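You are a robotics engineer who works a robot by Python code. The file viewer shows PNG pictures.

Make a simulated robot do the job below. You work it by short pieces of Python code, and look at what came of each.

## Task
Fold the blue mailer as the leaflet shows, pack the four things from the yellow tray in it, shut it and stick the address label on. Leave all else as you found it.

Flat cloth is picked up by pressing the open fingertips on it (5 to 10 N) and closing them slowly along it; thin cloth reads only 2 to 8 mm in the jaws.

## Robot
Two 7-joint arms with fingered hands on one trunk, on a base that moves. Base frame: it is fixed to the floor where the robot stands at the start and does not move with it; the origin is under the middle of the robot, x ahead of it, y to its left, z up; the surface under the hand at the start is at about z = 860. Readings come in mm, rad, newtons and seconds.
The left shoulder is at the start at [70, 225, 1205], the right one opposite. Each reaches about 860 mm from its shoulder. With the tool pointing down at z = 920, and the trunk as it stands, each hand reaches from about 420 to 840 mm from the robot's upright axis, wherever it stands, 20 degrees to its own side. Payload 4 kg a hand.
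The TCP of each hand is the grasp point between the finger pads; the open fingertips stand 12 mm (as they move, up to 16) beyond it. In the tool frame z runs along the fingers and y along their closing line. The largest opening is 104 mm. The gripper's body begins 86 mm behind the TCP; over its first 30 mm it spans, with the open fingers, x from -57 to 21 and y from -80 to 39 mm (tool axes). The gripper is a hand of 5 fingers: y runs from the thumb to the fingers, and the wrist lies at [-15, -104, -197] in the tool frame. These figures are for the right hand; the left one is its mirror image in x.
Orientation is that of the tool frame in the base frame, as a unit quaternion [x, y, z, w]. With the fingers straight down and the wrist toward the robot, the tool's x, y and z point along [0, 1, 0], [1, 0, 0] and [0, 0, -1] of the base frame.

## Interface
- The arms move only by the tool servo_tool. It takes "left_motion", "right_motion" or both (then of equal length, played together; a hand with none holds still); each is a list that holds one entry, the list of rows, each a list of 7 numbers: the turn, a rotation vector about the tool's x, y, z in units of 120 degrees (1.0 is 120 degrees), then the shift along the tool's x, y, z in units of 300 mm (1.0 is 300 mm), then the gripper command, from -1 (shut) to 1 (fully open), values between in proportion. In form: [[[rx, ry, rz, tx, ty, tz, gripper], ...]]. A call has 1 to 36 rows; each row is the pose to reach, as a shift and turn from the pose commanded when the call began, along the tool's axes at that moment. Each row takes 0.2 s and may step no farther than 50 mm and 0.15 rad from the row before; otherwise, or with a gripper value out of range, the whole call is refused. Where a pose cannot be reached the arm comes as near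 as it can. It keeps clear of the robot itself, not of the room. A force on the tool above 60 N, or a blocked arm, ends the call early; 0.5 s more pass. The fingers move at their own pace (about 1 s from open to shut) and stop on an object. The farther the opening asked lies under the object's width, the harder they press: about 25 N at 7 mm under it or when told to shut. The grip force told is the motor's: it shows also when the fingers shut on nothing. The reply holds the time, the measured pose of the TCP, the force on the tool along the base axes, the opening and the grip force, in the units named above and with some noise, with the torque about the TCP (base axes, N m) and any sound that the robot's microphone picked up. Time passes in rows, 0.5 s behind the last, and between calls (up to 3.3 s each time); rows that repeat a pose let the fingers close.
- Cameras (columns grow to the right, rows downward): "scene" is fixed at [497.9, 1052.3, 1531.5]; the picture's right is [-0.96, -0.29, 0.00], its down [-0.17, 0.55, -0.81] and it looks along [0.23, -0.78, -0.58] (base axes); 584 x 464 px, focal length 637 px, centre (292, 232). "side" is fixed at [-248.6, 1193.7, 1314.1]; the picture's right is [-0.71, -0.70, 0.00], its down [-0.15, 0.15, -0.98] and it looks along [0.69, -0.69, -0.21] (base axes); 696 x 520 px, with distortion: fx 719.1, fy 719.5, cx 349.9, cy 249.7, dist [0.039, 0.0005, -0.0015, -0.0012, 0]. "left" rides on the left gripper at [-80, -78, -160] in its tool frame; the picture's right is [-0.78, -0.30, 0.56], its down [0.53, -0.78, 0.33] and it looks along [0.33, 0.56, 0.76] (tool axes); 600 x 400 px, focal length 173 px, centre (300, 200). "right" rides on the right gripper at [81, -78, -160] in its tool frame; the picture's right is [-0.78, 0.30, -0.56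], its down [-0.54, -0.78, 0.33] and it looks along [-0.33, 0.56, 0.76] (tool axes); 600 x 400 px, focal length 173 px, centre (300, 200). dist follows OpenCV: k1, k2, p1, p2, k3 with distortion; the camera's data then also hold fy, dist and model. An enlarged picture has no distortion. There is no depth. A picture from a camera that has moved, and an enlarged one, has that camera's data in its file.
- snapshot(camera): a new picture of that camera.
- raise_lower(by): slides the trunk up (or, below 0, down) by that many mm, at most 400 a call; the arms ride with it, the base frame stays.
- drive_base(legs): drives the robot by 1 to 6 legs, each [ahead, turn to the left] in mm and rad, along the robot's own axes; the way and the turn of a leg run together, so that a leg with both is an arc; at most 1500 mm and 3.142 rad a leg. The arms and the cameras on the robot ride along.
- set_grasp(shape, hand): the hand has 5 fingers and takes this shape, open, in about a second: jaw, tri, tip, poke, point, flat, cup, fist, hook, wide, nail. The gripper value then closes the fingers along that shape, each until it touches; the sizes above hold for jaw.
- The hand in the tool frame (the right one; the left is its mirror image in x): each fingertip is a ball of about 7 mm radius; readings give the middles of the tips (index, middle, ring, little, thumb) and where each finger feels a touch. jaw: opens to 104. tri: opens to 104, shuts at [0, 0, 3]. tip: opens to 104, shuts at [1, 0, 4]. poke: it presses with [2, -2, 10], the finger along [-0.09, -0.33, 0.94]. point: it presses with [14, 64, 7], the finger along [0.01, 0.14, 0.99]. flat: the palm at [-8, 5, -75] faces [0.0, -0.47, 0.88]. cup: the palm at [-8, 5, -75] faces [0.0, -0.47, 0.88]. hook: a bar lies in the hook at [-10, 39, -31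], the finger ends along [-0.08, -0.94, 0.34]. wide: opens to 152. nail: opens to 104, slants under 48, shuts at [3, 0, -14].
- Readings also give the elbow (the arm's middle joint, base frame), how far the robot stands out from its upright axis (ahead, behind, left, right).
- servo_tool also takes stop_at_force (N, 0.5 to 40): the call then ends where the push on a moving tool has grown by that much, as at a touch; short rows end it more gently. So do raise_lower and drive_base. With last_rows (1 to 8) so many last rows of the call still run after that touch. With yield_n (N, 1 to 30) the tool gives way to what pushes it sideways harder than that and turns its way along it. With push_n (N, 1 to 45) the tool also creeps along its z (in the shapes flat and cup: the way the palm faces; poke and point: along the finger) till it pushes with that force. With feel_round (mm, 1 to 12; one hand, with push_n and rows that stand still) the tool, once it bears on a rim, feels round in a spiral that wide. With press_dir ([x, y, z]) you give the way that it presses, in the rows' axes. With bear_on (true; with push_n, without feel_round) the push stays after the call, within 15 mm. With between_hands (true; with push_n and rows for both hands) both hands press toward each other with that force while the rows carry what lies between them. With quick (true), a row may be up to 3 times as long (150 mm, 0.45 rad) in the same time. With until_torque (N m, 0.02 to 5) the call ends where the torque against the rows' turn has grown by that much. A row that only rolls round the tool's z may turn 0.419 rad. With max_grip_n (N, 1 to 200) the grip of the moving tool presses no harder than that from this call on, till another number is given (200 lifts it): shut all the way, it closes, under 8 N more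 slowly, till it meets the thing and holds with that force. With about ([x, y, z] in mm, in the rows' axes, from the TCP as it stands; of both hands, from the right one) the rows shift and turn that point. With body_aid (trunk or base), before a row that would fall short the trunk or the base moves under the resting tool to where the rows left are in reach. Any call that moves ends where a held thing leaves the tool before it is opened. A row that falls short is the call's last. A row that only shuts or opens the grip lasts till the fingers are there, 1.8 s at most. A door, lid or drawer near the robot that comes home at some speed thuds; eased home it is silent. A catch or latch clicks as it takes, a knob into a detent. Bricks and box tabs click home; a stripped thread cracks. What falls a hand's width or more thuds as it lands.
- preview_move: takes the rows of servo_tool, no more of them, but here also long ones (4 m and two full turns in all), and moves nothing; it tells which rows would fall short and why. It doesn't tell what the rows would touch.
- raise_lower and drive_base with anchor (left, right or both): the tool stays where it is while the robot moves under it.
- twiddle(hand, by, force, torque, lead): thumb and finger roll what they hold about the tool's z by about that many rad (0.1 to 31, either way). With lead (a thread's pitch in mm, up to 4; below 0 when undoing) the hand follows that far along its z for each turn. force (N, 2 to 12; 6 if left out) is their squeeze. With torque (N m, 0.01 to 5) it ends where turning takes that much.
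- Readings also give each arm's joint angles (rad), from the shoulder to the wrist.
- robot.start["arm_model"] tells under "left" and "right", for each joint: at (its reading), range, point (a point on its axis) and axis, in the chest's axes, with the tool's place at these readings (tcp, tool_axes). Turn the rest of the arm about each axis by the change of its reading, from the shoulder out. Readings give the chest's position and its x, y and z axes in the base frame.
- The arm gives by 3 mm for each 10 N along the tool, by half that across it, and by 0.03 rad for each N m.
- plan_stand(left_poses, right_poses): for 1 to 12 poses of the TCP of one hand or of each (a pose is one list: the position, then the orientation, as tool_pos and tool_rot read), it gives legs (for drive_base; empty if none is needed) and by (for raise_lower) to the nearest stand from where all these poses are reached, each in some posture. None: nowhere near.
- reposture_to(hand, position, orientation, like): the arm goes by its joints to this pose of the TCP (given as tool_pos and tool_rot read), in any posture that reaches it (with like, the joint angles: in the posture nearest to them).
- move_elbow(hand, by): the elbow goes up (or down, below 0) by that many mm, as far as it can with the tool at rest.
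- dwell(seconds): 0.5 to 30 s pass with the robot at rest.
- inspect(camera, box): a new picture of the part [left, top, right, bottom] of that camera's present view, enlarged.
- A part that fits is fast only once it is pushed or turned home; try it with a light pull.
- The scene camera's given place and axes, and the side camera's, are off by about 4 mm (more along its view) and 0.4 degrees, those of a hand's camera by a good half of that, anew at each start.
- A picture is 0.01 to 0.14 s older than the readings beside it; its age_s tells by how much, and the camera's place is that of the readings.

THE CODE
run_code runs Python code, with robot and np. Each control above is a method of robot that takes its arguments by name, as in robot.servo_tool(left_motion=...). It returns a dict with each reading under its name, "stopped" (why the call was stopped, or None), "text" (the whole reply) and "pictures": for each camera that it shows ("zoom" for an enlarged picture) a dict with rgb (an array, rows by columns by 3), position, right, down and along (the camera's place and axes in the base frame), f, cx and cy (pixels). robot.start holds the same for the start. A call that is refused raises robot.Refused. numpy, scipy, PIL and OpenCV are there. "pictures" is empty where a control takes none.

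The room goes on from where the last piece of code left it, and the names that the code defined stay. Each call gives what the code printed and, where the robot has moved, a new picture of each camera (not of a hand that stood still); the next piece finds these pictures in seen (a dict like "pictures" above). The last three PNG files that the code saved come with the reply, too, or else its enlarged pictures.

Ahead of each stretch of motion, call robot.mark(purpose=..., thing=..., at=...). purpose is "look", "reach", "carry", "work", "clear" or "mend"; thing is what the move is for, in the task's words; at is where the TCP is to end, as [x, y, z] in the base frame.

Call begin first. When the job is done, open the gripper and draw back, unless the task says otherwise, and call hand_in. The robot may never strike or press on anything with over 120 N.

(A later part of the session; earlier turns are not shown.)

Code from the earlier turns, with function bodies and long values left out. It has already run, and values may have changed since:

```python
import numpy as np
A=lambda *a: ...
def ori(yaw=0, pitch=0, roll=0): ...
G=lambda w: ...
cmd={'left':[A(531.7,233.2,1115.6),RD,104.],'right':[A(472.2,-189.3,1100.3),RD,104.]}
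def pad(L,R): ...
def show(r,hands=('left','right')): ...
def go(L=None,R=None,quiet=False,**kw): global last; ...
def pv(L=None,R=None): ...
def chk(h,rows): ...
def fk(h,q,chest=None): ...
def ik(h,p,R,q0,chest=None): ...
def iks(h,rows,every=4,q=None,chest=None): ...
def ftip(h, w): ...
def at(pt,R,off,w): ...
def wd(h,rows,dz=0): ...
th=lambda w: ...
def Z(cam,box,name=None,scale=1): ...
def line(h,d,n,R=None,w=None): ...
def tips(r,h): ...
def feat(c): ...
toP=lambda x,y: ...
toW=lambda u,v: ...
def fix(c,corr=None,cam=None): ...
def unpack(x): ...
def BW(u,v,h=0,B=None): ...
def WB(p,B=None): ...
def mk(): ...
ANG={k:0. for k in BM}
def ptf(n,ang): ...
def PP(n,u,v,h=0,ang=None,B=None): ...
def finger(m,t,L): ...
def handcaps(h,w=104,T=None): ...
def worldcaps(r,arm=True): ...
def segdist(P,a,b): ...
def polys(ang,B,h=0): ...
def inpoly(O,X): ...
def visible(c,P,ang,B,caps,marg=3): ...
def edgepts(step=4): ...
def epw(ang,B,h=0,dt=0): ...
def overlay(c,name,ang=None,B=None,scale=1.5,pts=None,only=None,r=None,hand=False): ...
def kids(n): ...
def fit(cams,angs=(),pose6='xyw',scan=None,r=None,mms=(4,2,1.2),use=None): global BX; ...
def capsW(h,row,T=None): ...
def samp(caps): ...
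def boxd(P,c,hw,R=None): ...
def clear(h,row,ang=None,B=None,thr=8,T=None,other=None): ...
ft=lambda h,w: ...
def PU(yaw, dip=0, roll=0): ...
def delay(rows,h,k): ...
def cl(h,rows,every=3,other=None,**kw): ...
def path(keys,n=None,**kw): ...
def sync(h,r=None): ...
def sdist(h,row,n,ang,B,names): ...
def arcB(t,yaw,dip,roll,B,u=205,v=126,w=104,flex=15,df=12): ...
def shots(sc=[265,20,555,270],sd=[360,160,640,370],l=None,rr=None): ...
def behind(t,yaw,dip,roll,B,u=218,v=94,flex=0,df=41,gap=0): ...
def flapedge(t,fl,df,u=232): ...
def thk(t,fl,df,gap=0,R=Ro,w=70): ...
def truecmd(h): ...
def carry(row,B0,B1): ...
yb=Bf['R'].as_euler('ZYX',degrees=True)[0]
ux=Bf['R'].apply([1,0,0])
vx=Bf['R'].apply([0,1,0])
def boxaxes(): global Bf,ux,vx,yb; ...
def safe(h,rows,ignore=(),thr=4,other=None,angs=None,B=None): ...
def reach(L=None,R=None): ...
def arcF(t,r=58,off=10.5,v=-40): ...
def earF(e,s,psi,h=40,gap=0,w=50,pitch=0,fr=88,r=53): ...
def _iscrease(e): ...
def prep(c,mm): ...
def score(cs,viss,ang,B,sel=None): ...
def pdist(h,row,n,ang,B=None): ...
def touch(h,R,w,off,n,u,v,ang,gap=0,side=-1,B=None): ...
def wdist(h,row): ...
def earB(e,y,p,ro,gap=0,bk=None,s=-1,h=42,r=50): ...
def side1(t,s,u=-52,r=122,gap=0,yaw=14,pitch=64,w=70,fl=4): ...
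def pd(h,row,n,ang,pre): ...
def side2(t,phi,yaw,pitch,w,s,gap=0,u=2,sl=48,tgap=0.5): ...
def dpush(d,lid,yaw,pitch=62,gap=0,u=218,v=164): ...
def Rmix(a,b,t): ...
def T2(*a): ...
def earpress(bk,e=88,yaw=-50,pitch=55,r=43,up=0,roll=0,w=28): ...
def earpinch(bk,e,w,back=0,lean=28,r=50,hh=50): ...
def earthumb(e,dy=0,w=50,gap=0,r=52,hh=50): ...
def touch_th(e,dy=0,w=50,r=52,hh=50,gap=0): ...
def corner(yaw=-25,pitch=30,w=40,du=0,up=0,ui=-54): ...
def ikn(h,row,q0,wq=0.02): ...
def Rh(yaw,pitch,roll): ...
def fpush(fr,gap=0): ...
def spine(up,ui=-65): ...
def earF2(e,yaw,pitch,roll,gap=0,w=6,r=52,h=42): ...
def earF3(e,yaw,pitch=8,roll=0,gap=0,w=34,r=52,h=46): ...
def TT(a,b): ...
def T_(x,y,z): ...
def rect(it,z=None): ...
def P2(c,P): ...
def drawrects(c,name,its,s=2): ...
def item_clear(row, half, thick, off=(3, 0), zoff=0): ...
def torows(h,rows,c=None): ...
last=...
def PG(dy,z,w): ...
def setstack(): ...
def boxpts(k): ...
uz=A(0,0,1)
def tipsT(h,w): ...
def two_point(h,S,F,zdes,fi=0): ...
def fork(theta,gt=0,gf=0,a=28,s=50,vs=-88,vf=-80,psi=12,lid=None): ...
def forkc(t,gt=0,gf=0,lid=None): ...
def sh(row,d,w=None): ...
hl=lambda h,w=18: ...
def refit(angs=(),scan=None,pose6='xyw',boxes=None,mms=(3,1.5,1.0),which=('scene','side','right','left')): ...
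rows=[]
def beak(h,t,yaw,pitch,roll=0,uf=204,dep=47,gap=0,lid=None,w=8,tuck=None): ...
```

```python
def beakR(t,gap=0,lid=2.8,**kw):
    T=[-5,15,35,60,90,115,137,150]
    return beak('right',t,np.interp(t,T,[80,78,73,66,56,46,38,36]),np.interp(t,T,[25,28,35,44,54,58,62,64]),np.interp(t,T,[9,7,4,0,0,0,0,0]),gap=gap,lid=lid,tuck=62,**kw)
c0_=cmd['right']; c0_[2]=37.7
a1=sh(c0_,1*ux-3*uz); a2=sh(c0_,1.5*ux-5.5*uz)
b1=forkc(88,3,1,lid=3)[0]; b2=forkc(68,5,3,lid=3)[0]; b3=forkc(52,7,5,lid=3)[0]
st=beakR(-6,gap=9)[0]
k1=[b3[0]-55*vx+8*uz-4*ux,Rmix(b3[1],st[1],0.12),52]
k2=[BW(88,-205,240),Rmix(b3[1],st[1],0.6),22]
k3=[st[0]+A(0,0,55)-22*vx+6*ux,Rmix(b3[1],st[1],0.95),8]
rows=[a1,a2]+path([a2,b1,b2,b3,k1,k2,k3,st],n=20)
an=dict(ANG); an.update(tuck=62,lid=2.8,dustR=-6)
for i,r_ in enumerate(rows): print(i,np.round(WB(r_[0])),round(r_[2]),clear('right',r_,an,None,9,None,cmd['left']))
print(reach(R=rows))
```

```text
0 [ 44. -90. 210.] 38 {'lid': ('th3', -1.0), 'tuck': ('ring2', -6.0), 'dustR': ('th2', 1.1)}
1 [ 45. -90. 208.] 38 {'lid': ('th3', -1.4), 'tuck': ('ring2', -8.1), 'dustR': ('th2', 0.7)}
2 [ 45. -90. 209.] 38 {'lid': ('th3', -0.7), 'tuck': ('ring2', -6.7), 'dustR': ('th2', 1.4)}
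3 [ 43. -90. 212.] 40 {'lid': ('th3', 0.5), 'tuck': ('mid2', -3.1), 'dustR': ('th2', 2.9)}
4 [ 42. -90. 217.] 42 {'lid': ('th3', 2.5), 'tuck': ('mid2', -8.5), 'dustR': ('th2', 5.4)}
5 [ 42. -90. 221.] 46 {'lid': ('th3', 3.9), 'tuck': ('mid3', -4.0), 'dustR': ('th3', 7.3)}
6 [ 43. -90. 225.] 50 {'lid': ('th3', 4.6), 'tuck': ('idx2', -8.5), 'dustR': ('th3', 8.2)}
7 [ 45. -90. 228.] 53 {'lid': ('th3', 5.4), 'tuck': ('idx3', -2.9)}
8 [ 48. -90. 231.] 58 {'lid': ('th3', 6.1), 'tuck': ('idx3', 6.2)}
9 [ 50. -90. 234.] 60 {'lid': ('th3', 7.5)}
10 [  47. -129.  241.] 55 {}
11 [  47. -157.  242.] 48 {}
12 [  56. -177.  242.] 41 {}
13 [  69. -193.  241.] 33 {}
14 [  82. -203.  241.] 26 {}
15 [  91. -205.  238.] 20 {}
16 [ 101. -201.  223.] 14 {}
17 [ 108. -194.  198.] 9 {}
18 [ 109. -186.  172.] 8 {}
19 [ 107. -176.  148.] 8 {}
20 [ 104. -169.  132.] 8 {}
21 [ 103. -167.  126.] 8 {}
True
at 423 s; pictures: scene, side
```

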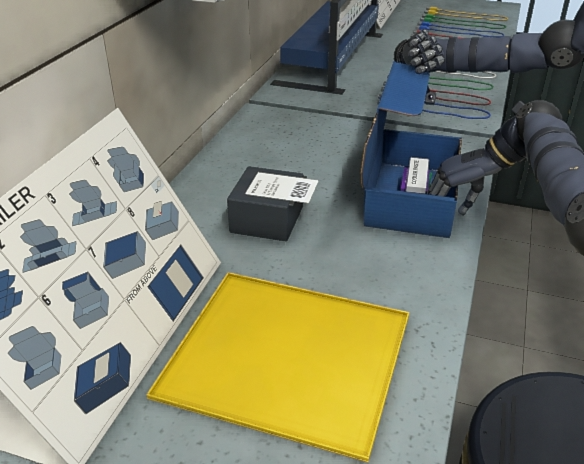

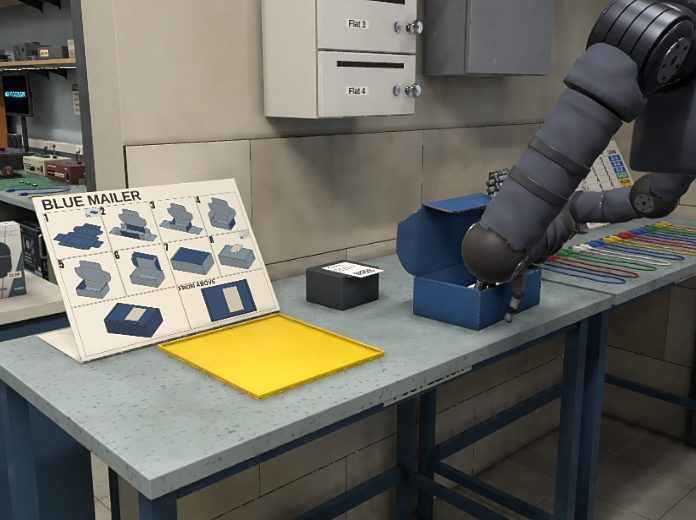

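```python
robot.mark(purpose='work',thing='tuck flap',at=list(np.round(a2[0])))
r=go(R=rows[:2],quiet=True)
cams=[Z('scene',[330,10,500,250])]; fit(cams,angs=('lid','tuck'),pose6='',mms=(2,1))
robot.mark(purpose='clear',thing='tuck flap',at=list(np.round(rows[13][0])))
r=go(R=rows[2:14])
ANG['tuck']=63
cams=refit(('lid','tuck','dustR'),scan={'tuck':(40,90)},boxes={'right':[50,100,450,400]})
overlay(cams[0],'ov0.png',scale=1.5); overlay(cams[2],'ov1.png',scale=1.5)
```

```text
box [584.95 -28.71 862.5 ] [2.55 0.   0.  ] {'front': np.float64(92.7), 'back': np.float64(89.5), 'lid': np.float64(2.6), 'tuck': np.float64(103.1), 'feL': np.float64(89.4), 'beL': np.float64(92.8), 'dustL': np.float64(-3.8), 'outL': 90, 'spL': 88, 'inL': 92, 'feR': 91, 'beR': 91, 'dustR': np.float64(-7.0), 'outR': 90, 'spR': 86, 'inR': 94}
t 427.2 stopped: None
  left p [506.1   7.5 874.3] dp [-0.24 -0.43  5.36] dR [-0.3 -0.4  0.1] F [0.2, 2.5, 18.4] T [-0.07, -0.29, 0.03] w 16.6 gf 0.1 q [ 0.45  0.35 -1.37  1.83 -0.15 -1.46  1.44]
  right p [ 663.2 -219.6 1105.2] dp [ 0.81 -0.76  1.3 ] dR [-0.3  0.1 -0.1] F [-0.5, 0.2, 0.2] T [-0.02, 0.01, 0.02] w 35.2 gf 5.1 q [ 0.5   0.53 -0.1   1.12  2.15 -1.56 -1.61]
   | left_still pressing with: 18
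   | left_touch: [[-9.8, 16.5, 11.9], [8.5, 13.6, 11.4], -, -, -]
   | right joints allow a turn about the tool's z of: [1.396, -1.571]
box [584.14 -28.18 862.5 ] [2.55 0.   0.  ] {'front': np.float64(92.7), 'back': np.float64(89.5), 'lid': np.float64(-1.5), 'tuck': np.float64(70.0), 'feL': np.float64(89.4), 'beL': np.float64(92.8), 'dustL': np.float64(-3.8), 'outL': 90, 'spL': 88, 'inL': 92, 'feR': 91, 'beR': 91, 'dustR': np.float64(-4.7), 'outR': 90, 'spR': 86, 'inR': 94}
at 427 s; pictures: scene, right, side, ov0.png, ov1.png
```

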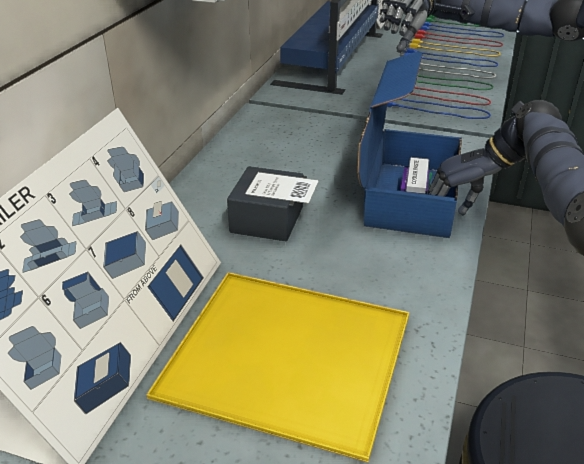

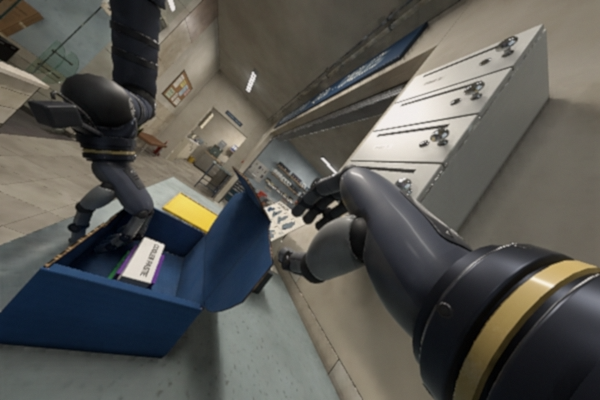

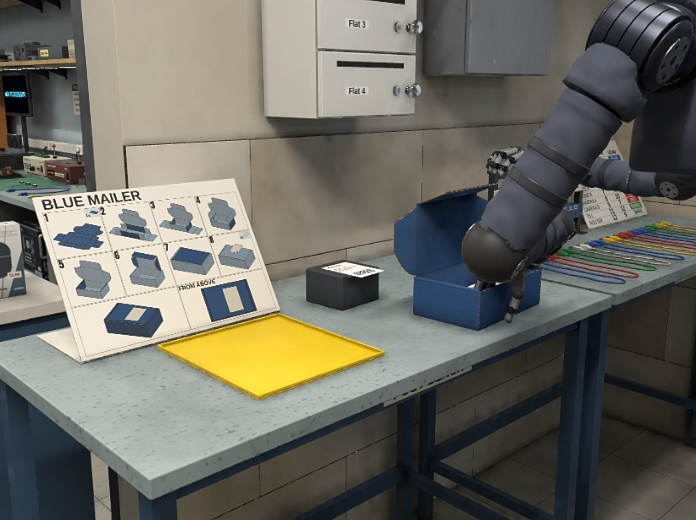

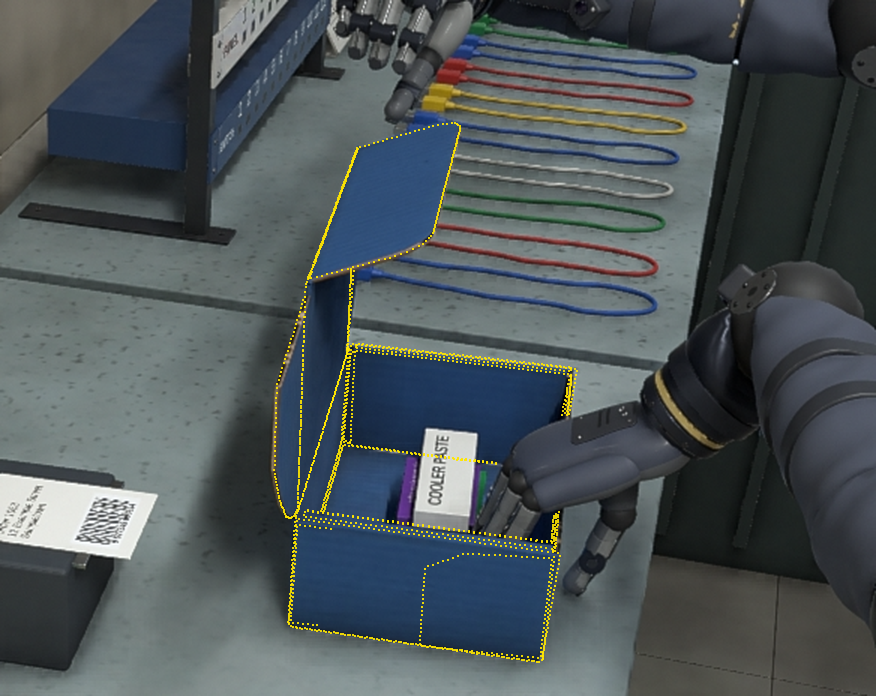

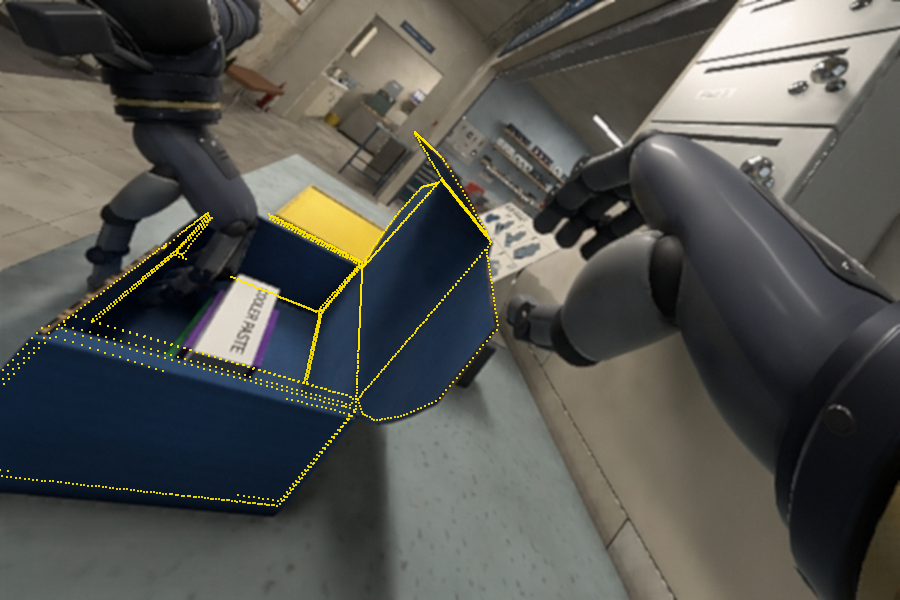

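```python
sync('right'); cmd['right'][2]=33
def beakR(t,gap=0,lid=2.8,**kw):
    T=[-5,15,35,60,90,115,137,150]
    return beak('right',t,np.interp(t,T,[80,78,73,66,56,46,38,36]),np.interp(t,T,[25,28,35,44,54,58,62,64]),np.interp(t,T,[9,7,4,0,0,0,0,0]),gap=gap,lid=lid,tuck=70,**kw)
st=beakR(-4.7,gap=7,lid=-1.5)[0]
cR_=cmd['right']
k2=[BW(97,-205,236),Rmix(cR_[1],st[1],0.35),18]
k3=[st[0]+A(0,0,55)-20*vx+7*ux,Rmix(cR_[1],st[1],0.9),8]
rows=path([cR_,k2,k3,st],n=10)
ok=safe('right',rows,(),5,other=[cmd['left']]); print(ok)
fold=[];angs=[]
for t,l in ((-4.7,-1.5),(-2,1),(6,3),(16,4),(27,4),(38,4),(49,4),(60,3.5),(70,3)):
    row,an,nm,Q=beakR(t,0,l); fold.append(row); angs.append(an)
print(safe('right',fold,('dustR',),8,other=[cmd['left']],angs=angs), max(wd('right',fold)) if isinstance(wd('right',fold),(list,np.ndarray)) else wd('right',fold))
if ok and reach(R=rows+fold):
    robot.mark(purpose='reach',thing='right dust flap',at=list(np.round(st[0])))
    r=go(R=rows)
    robot.mark(purpose='work',thing='right dust flap',at=list(np.round(beakR(133)[0][0])))
    r=go(R=fold); ANG['dustR']=66; ANG['lid']=3
    print(last['right_fingertips'])
    cams=refit(('lid','dustR'),scan={'lid':(-3,24),'dustR':(30,90)},boxes={'right':[50,100,450,400]})
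    overlay(cams[0],'ov0.png',scale=1.5); overlay(cams[2],'ov1.png',scale=1.5)
```

```text
True
right wrist dist [597 592 583 572 559 547 535 525 517]
right wrist dist [597 592 583 572 559 547 535 525 517]
True None
t 429.7 stopped: None
  left p [506.4   7.7 874.6] dp [ 0.06 -0.23  5.66] dR [-0.2 -0.6  0.1] F [-0.8, 2.5, 19.1] T [-0.09, -0.33, 0.08] w 15.6 gf 0.1 q [ 0.45  0.35 -1.37  1.83 -0.15 -1.46  1.44]
  right p [ 695.7 -187.7  986.1] dp [ 0.01  3.48 -0.64] dR [ 0.4 -0.2 -0. ] F [-0.3, -0.1, 1.0] T [0.04, 0.04, -0.02] w 9.2 gf 0.0 q [ 0.76  0.45 -0.48  0.82  1.75 -1.48 -1.46]
   | left_still pressing with: 18
   | left_touch: [[-10.2, 16.2, 12.1], [9.6, 14.8, 12.3], -, -, -]
   | right joints allow a turn about the tool's z of: [4.014, -0.349]
t 432.0 stopped: None
  left p [506.1   7.4 874. ] dp [-0.24 -0.53  5.06] dR [ 0.  -0.4 -0. ] F [-0.2, 1.6, 19.7] T [0.06, -0.27, -0.01] w 17.2 gf 0.1 q [ 0.45  0.35 -1.37  1.83 -0.15 -1.46  1.43]
  right p [ 625.4 -176.   980.9] dp [-0.75 -1.84 -1.39] dR [ 0.   0.1 -0.3] F [1.5, -2.7, -0.5] T [-0.02, 0.02, -0.02] w 9.1 gf 0.1 q [ 0.14  0.49 -0.13  1.39  2.   -1.1  -1.61]
   | left_still pressing with: 18
   | left_touch: [[-10.3, 16.1, 12.6], [8.8, 14.4, 10.6], -, -, -]
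   | right_touch: [[9.8, 13.6, 7.4], -, -, -, -]
   | right joints allow a turn about the tool's z of: [0.873, -1.92]
[[5.2, 11.2, 3.9], [-11.3, 10.6, 3.9], [-28.0, 11.0, -0.1], [-42.1, 14.4, -12.1], [0.5, -12.0, 2.8]]
box [582.46 -30.97 862.5 ] [2.09 0.   0.  ] {'front': np.float64(92.7), 'back': np.float64(89.5), 'lid': np.float64(8.8), 'tuck': np.float64(70.0), 'feL': np.float64(89.4), 'beL': np.float64(92.8), 'dustL': np.float64(-3.8), 'outL': 90, 'spL': 88, 'inL': 92, 'feR': 91, 'beR': 91, 'dustR': np.float64(65.0), 'outR': 90, 'spR': 86, 'inR': 94}
at 432 s; pictures: scene, right, side, ov0.png, ov1.png
```

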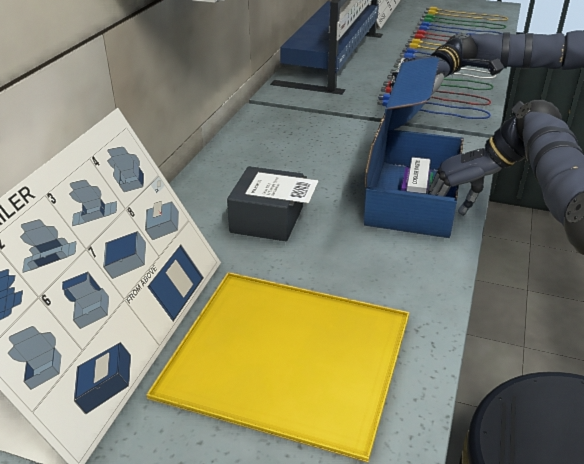

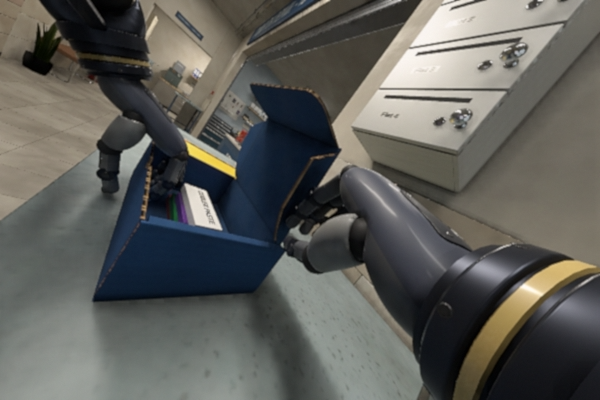

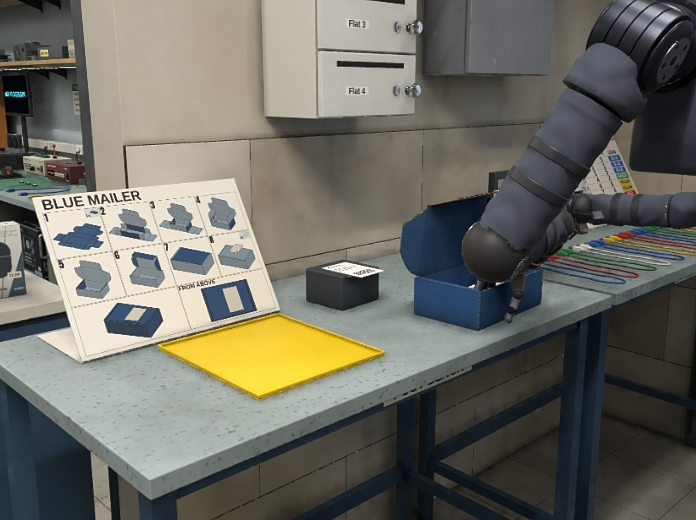

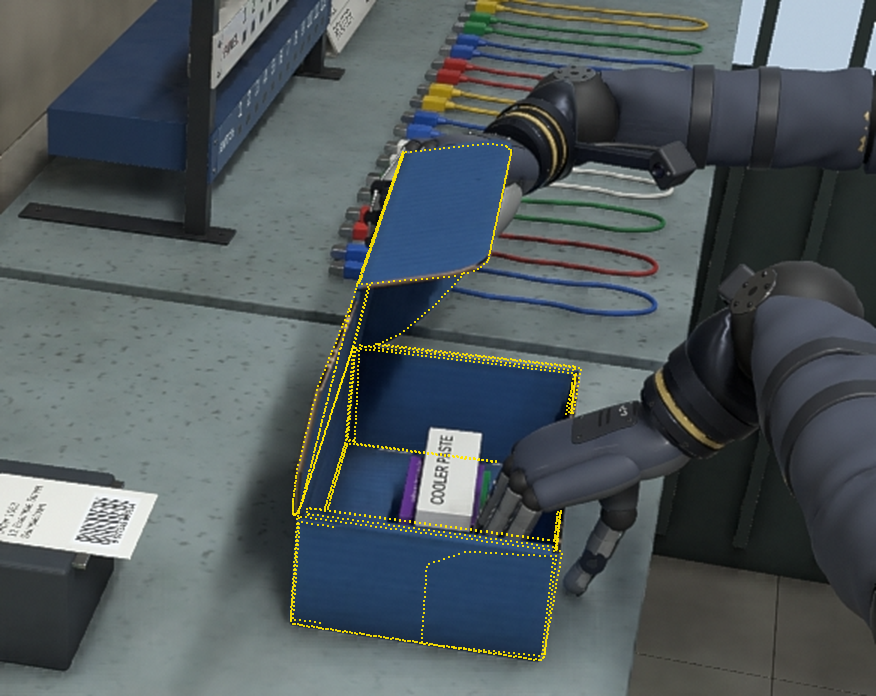

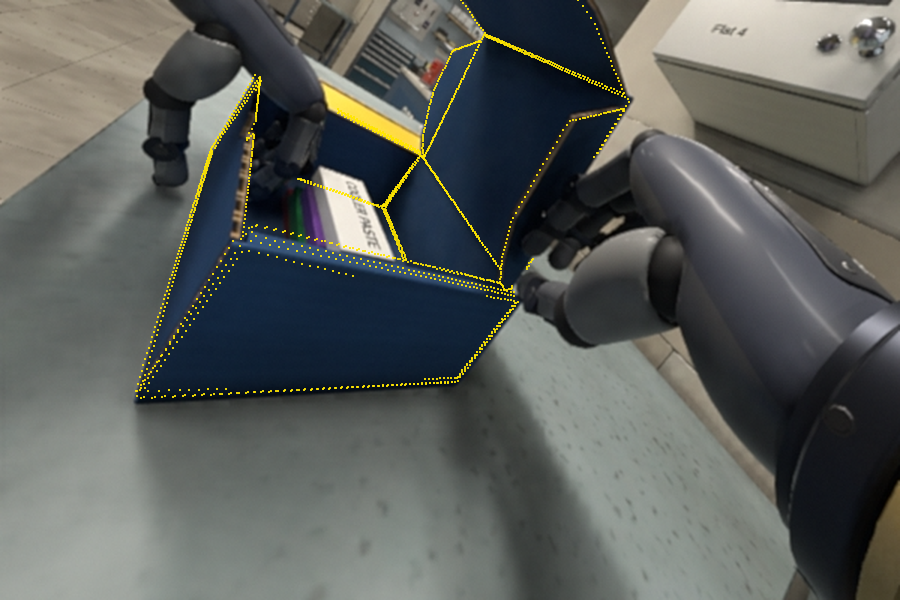

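```python
sync('right')
fold=[];angs=[]
for t,l in ((76,7.5),(86,6),(96,4),(106,2.5),(115,1),(123,0),(130,-1),(133,-1.5)):
    row,an,nm,Q=beakR(t,-0.8,l); fold.append(row); angs.append(an)
ok=safe('right',fold,('dustR',),8,other=[cmd['left']],angs=angs)
if ok and reach(R=fold):
    r=go(R=fold); ANG['dustR']=128; ANG['lid']=-1
    print(last['right_fingertips'])
    cams=refit(('lid','dustR'),scan={'lid':(-12,12),'dustR':(100,150)},boxes={'right':[50,50,450,350]})
    overlay(cams[0],'ov0.png',scale=1.5); overlay(cams[2],'ov1.png',scale=1.5); overlay(cams[3],'ov2.png',scale=1.5)
```

```text
t 434.3 stopped: None
  left p [503.4   6.5 875.4] dp [-2.94 -1.43  6.46] dR [-0.1 -0.5 -0. ] F [0.1, 2.0, 18.3] T [-0.02, -0.27, 0.0] w 16.9 gf 0.1 q [ 0.45  0.35 -1.37  1.83 -0.15 -1.46  1.43]
  right p [ 620.7 -124.2  984.7] dp [-0.81  0.5   1.51] dR [0.2 0.1 0.3] F [-0.8, -2.5, 1.3] T [0.03, 0.01, 0.02] w 9.3 gf 0.0 q [-0.13  0.2  -0.03  1.58  2.12 -0.74 -1.91]
   | left_still pressing with: 18
   | left_touch: [[-10.0, 16.9, 11.7], [8.8, 15.9, 11.6], -, -, -]
   | right_touch: [[9.6, 11.2, 12.2], -, -, -, -]
   | right joints allow a turn about the tool's z of: [1.92, -5.236]
[[5.9, 10.6, 4.0], [-11.3, 10.6, 3.9], [-28.0, 11.0, -0.1], [-42.1, 14.4, -12.1], [0.5, -12.0, 2.8]]
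box [582.41 -30.71 862.5 ] [2.04 0.   0.  ] {'front': np.float64(92.7), 'back': np.float64(89.5), 'lid': np.float64(0.1), 'tuck': np.float64(70.0), 'feL': np.float64(89.4), 'beL': np.float64(92.8), 'dustL': np.float64(-3.8), 'outL': 90, 'spL': 88, 'inL': 92, 'feR': 91, 'beR': 91, 'dustR': np.float64(133.7), 'outR': 90, 'spR': 86, 'inR': 94}
at 434 s; pictures: scene, right, side, ov0.png, ov1.png, ov2.png
```

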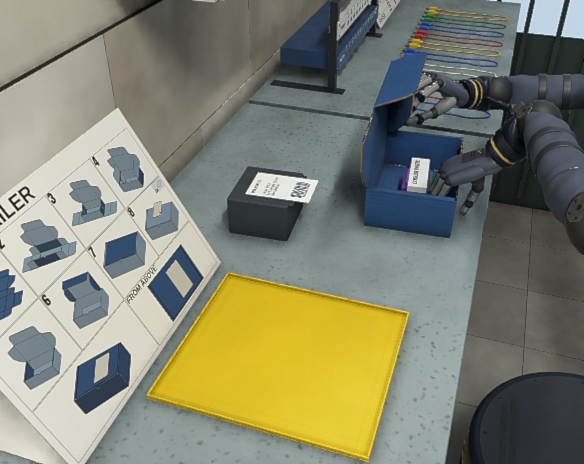

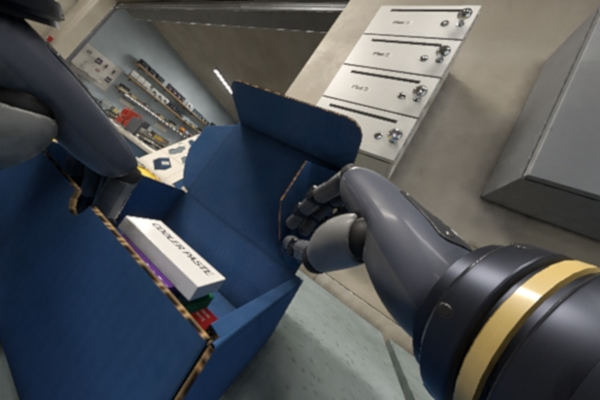

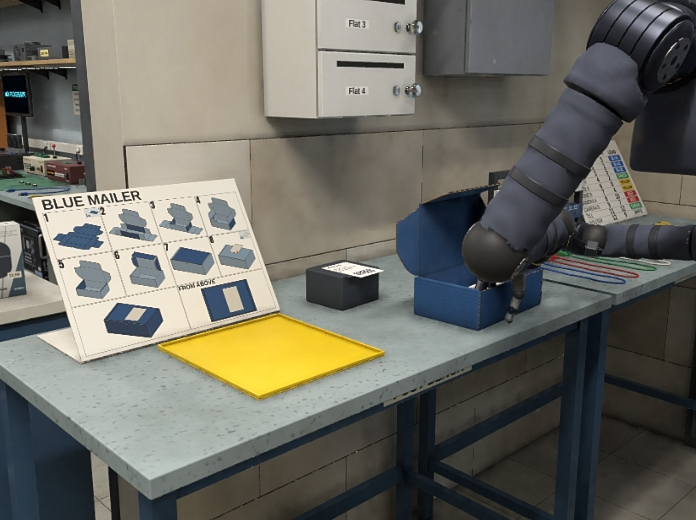

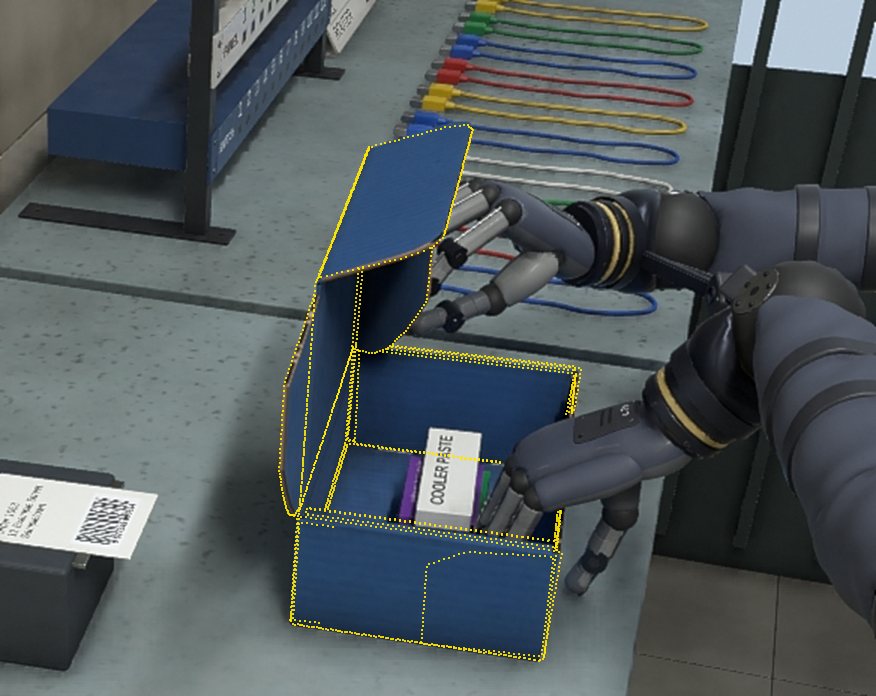

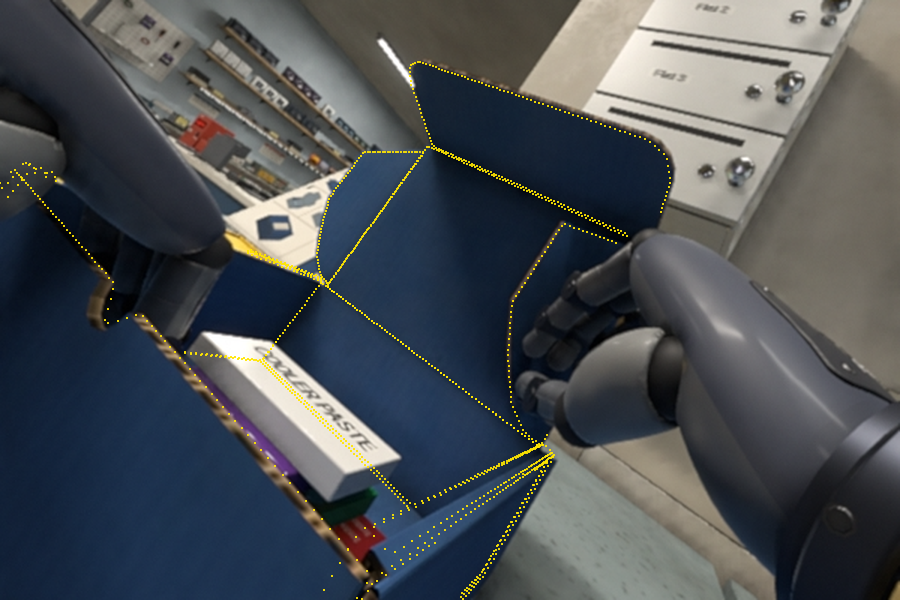

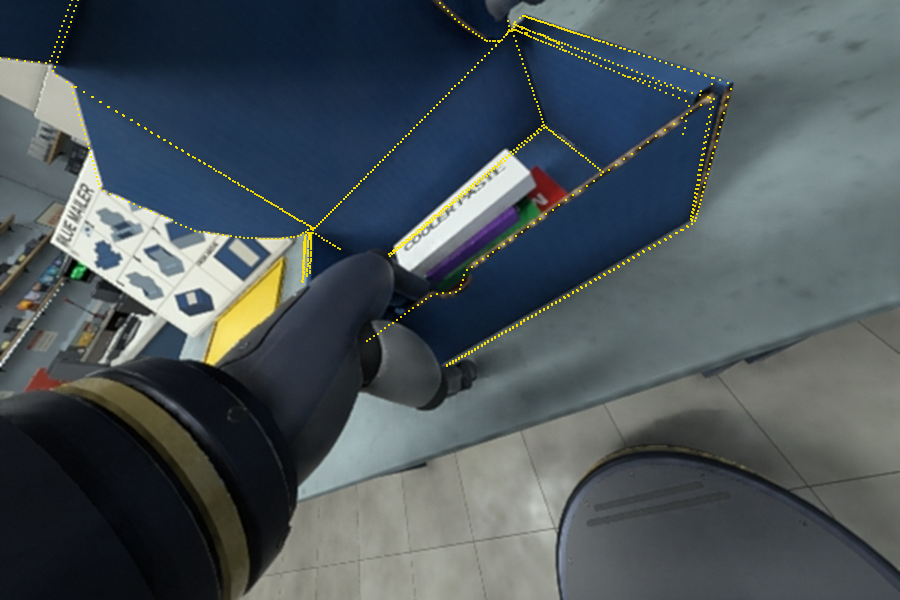

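```python
rows=[]
for t,g in ((128,0),(119,0),(108,1),(97,3),(88,7),(84,12)):
    row,an,nm,Q=beakR(t,g,1.0); 
    rows.append(row)
# keep the hand's direction while it backs off
R_=cmd['right'][1]; T0=tipsT('right',8)[0]
rows=[list(at(r_[0]+r_[1].apply(T0),Rmix(R_,r_[1],0.3),T0,8)) for r_ in rows]
robot.mark(purpose='clear',thing='right dust flap',at=list(np.round(rows[-1][0])))
r=go(R=rows); ANG['dustR']=95
cams=refit(('lid','dustR','tuck'),scan={'lid':(-12,12),'dustR':(75,120)},boxes={'right':[50,50,450,350]})
overlay(cams[0],'ov0.png',scale=1.5); overlay(cams[2],'ov1.png',scale=1.5); overlay(cams[3],'ov2.png',scale=1.5)
```

```text
t 436.8 stopped: None
  left p [503.7   6.4 875.5] dp [-2.64 -1.53  6.56] dR [-0.1 -0.5 -0. ] F [-0.4, 0.9, 18.3] T [-0.13, -0.3, 0.02] w 16.6 gf 0.0 q [ 0.45  0.35 -1.37  1.83 -0.15 -1.46  1.43]
  right p [ 617.2 -172.7  980.7] dp [-1.12  4.64 -1.16] dR [ 0.2 -0.2  0.1] F [-0.6, -0.2, -0.3] T [0.0, 0.0, -0.01] w 9.2 gf 0.0 q [-0.09  0.34  0.    1.52  2.16 -0.87 -1.85]
   | left_still pressing with: 18
   | left_touch: [[-9.5, 18.9, 12.7], [10.2, 13.0, 12.7], -, -, -]
   | right joints allow a turn about the tool's z of: [1.745, -5.411]
box [582.42 -31.26 862.5 ] [1.94 0.   0.  ] {'front': np.float64(92.7), 'back': np.float64(89.5), 'lid': np.float64(0.8), 'tuck': np.float64(67.7), 'feL': np.float64(89.4), 'beL': np.float64(92.8), 'dustL': np.float64(-3.8), 'outL': 90, 'spL': 88, 'inL': 92, 'feR': 91, 'beR': 91, 'dustR': np.float64(91.5), 'outR': 90, 'spR': 86, 'inR': 94}
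at 437 s; pictures: scene, right, side, ov0.png, ov1.png, ov2.png
```

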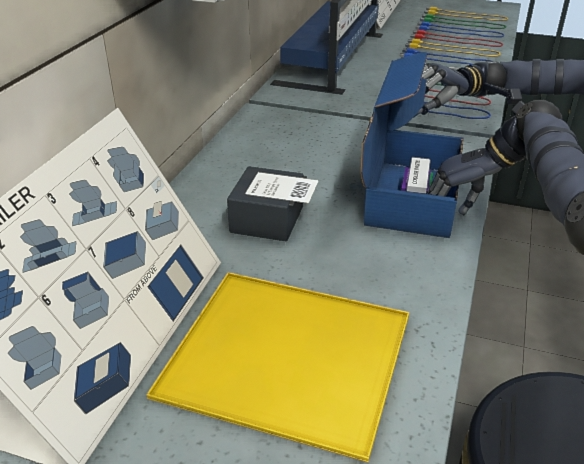

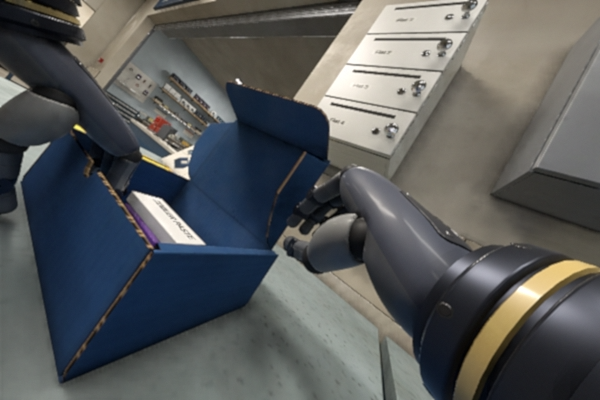

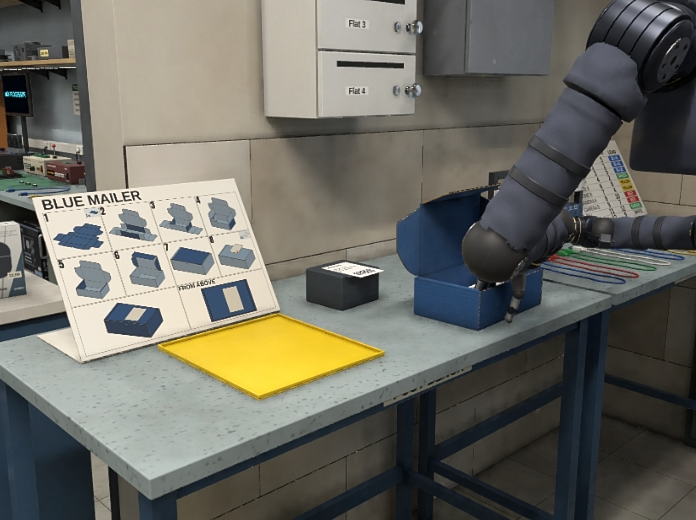

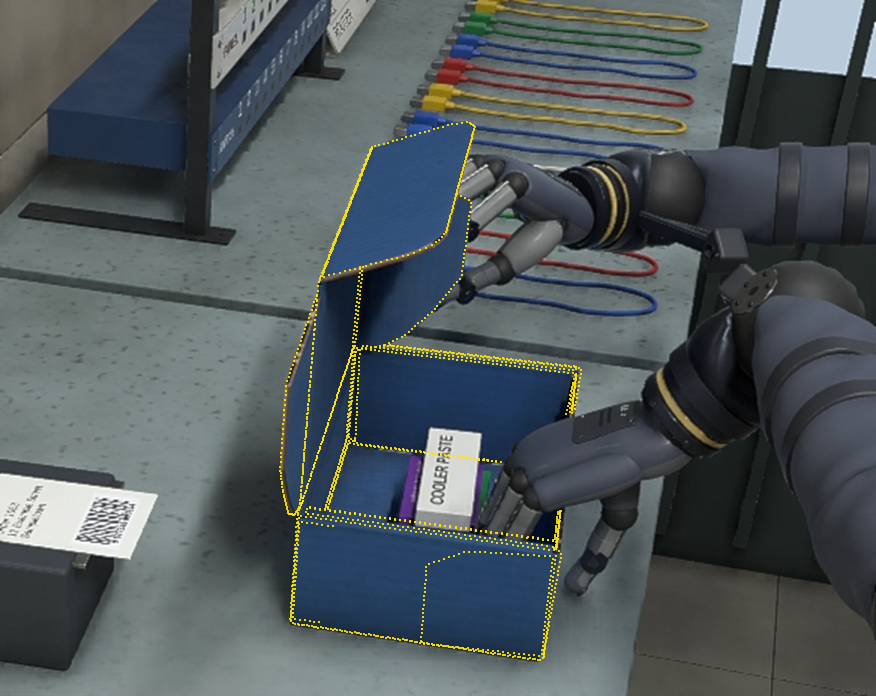

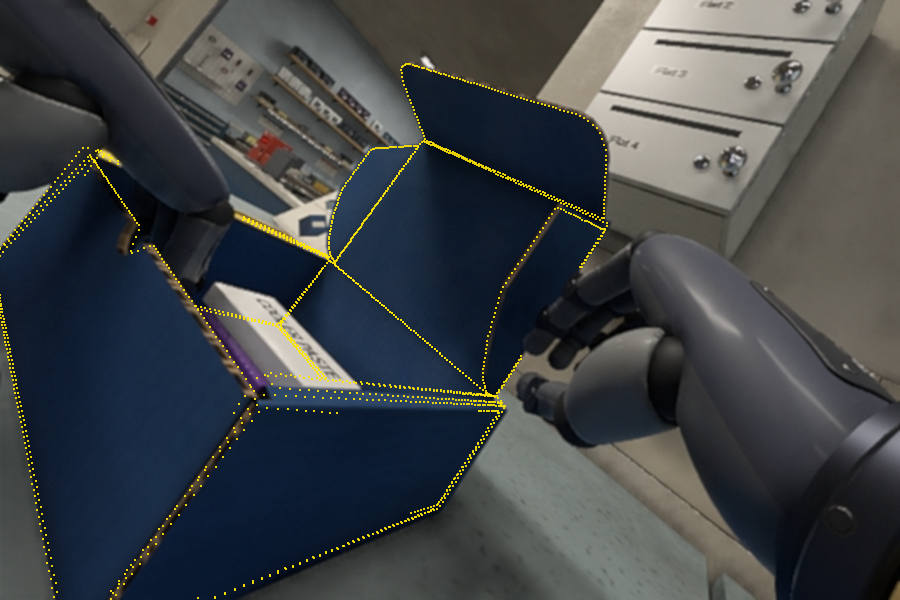

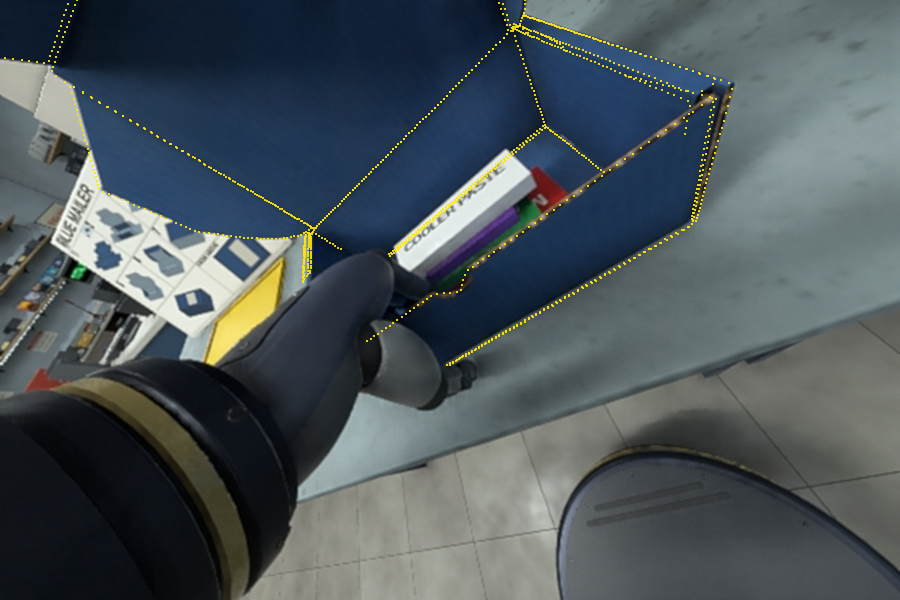

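```python
c=Z('right',[255,170,375,260],'r1.png',2)
c=Z('left',[300,0,420,80],'l1.png',2)
c=Z('scene',[370,95,430,143],'s1.png',2)
```

```text
at 437 s; pictures: r1.png, l1.png, s1.png
```

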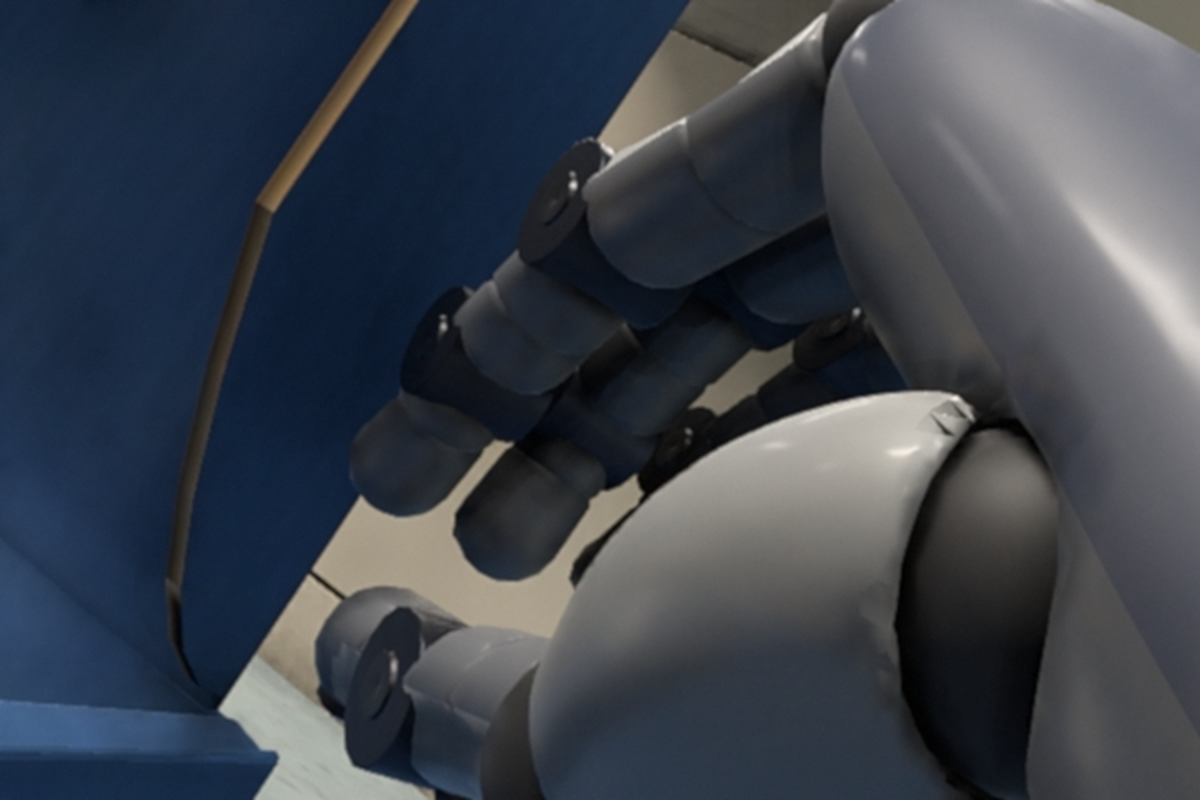

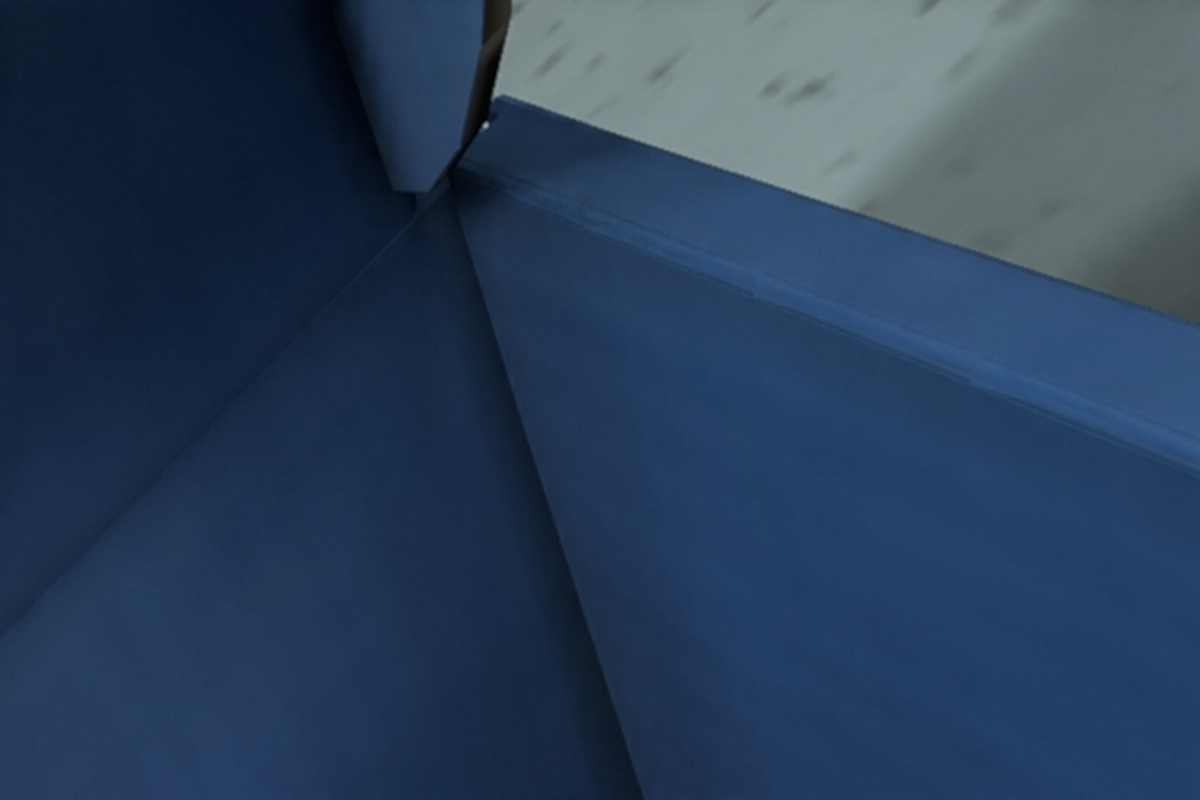

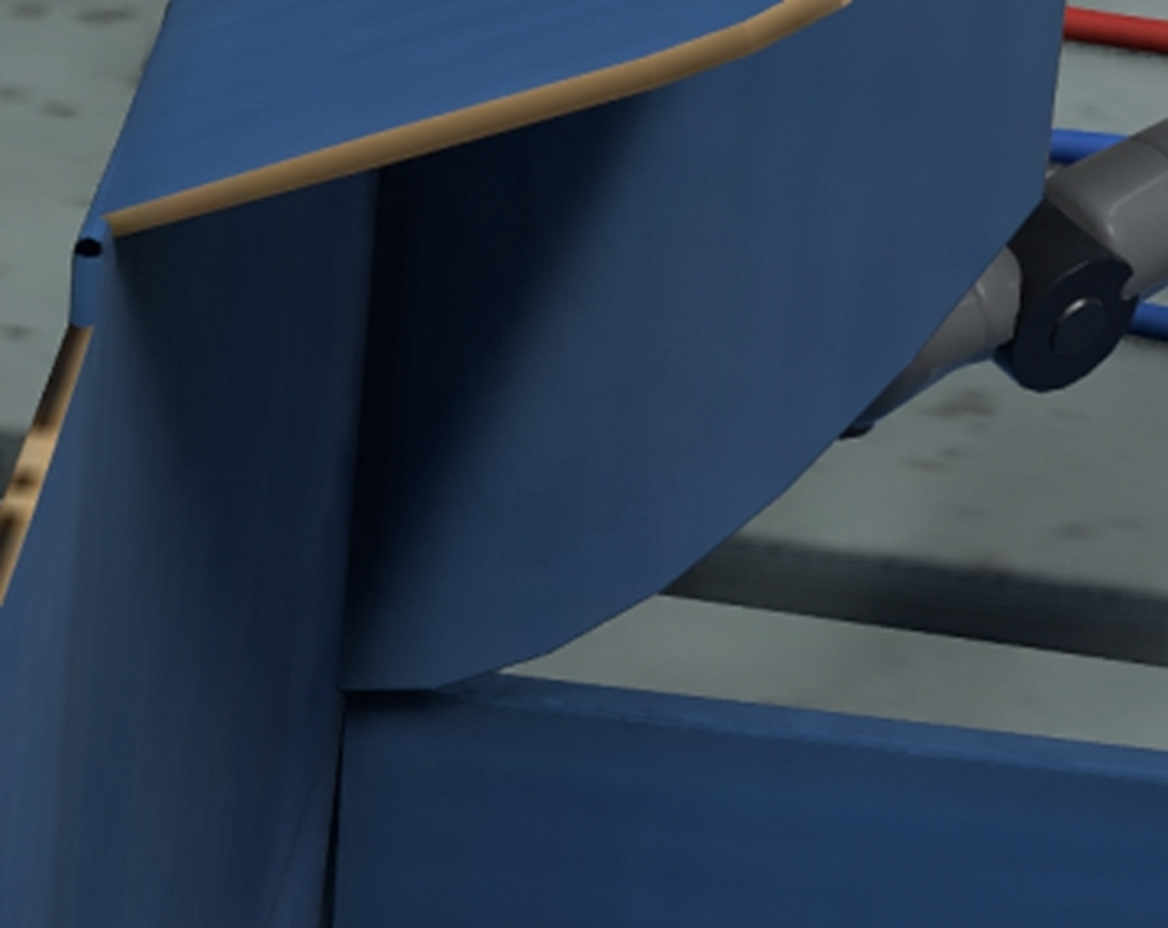

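```python
cr=fix(Z('right',[255,110,405,280],'r1.png',2))
cs2=fix(Z('scene',[370,70,470,150],'s1.png',2))
cl2=fix(Z('left',[300,0,510,140],'l1.png',2))
for nm,c in (('r',cr),('s',cs2),('l',cl2)):
    print(nm,[np.round(P2(c,PP('dustR',u,v,-1.5))*2) for u,v in ((273,-177),(219,-177),(192,-161),(159,-126),(297,-110))],[np.round(P2(c,BW(u,-111,77))*2) for u in (74,-74)])
```

```text
r [array([475., 205.]), array([344., 400.]), array([312., 515.]), array([309., 641.]), array([589., 260.])] [array([320., 658.]), array([-236.,  614.])]
s [array([660., 107.]), array([620., 411.]), array([507., 546.]), array([285., 694.]), array([269., -78.])] [array([212., 711.]), array([1072.,  811.])]
l [array([  -96., -2207.]), array([ 266., -522.]), array([ 288., -146.]), array([263., 104.]), array([ -507., -2154.])] [array([242., 124.]), array([914., 415.])]
at 437 s; pictures: r1.png, s1.png, l1.png
```

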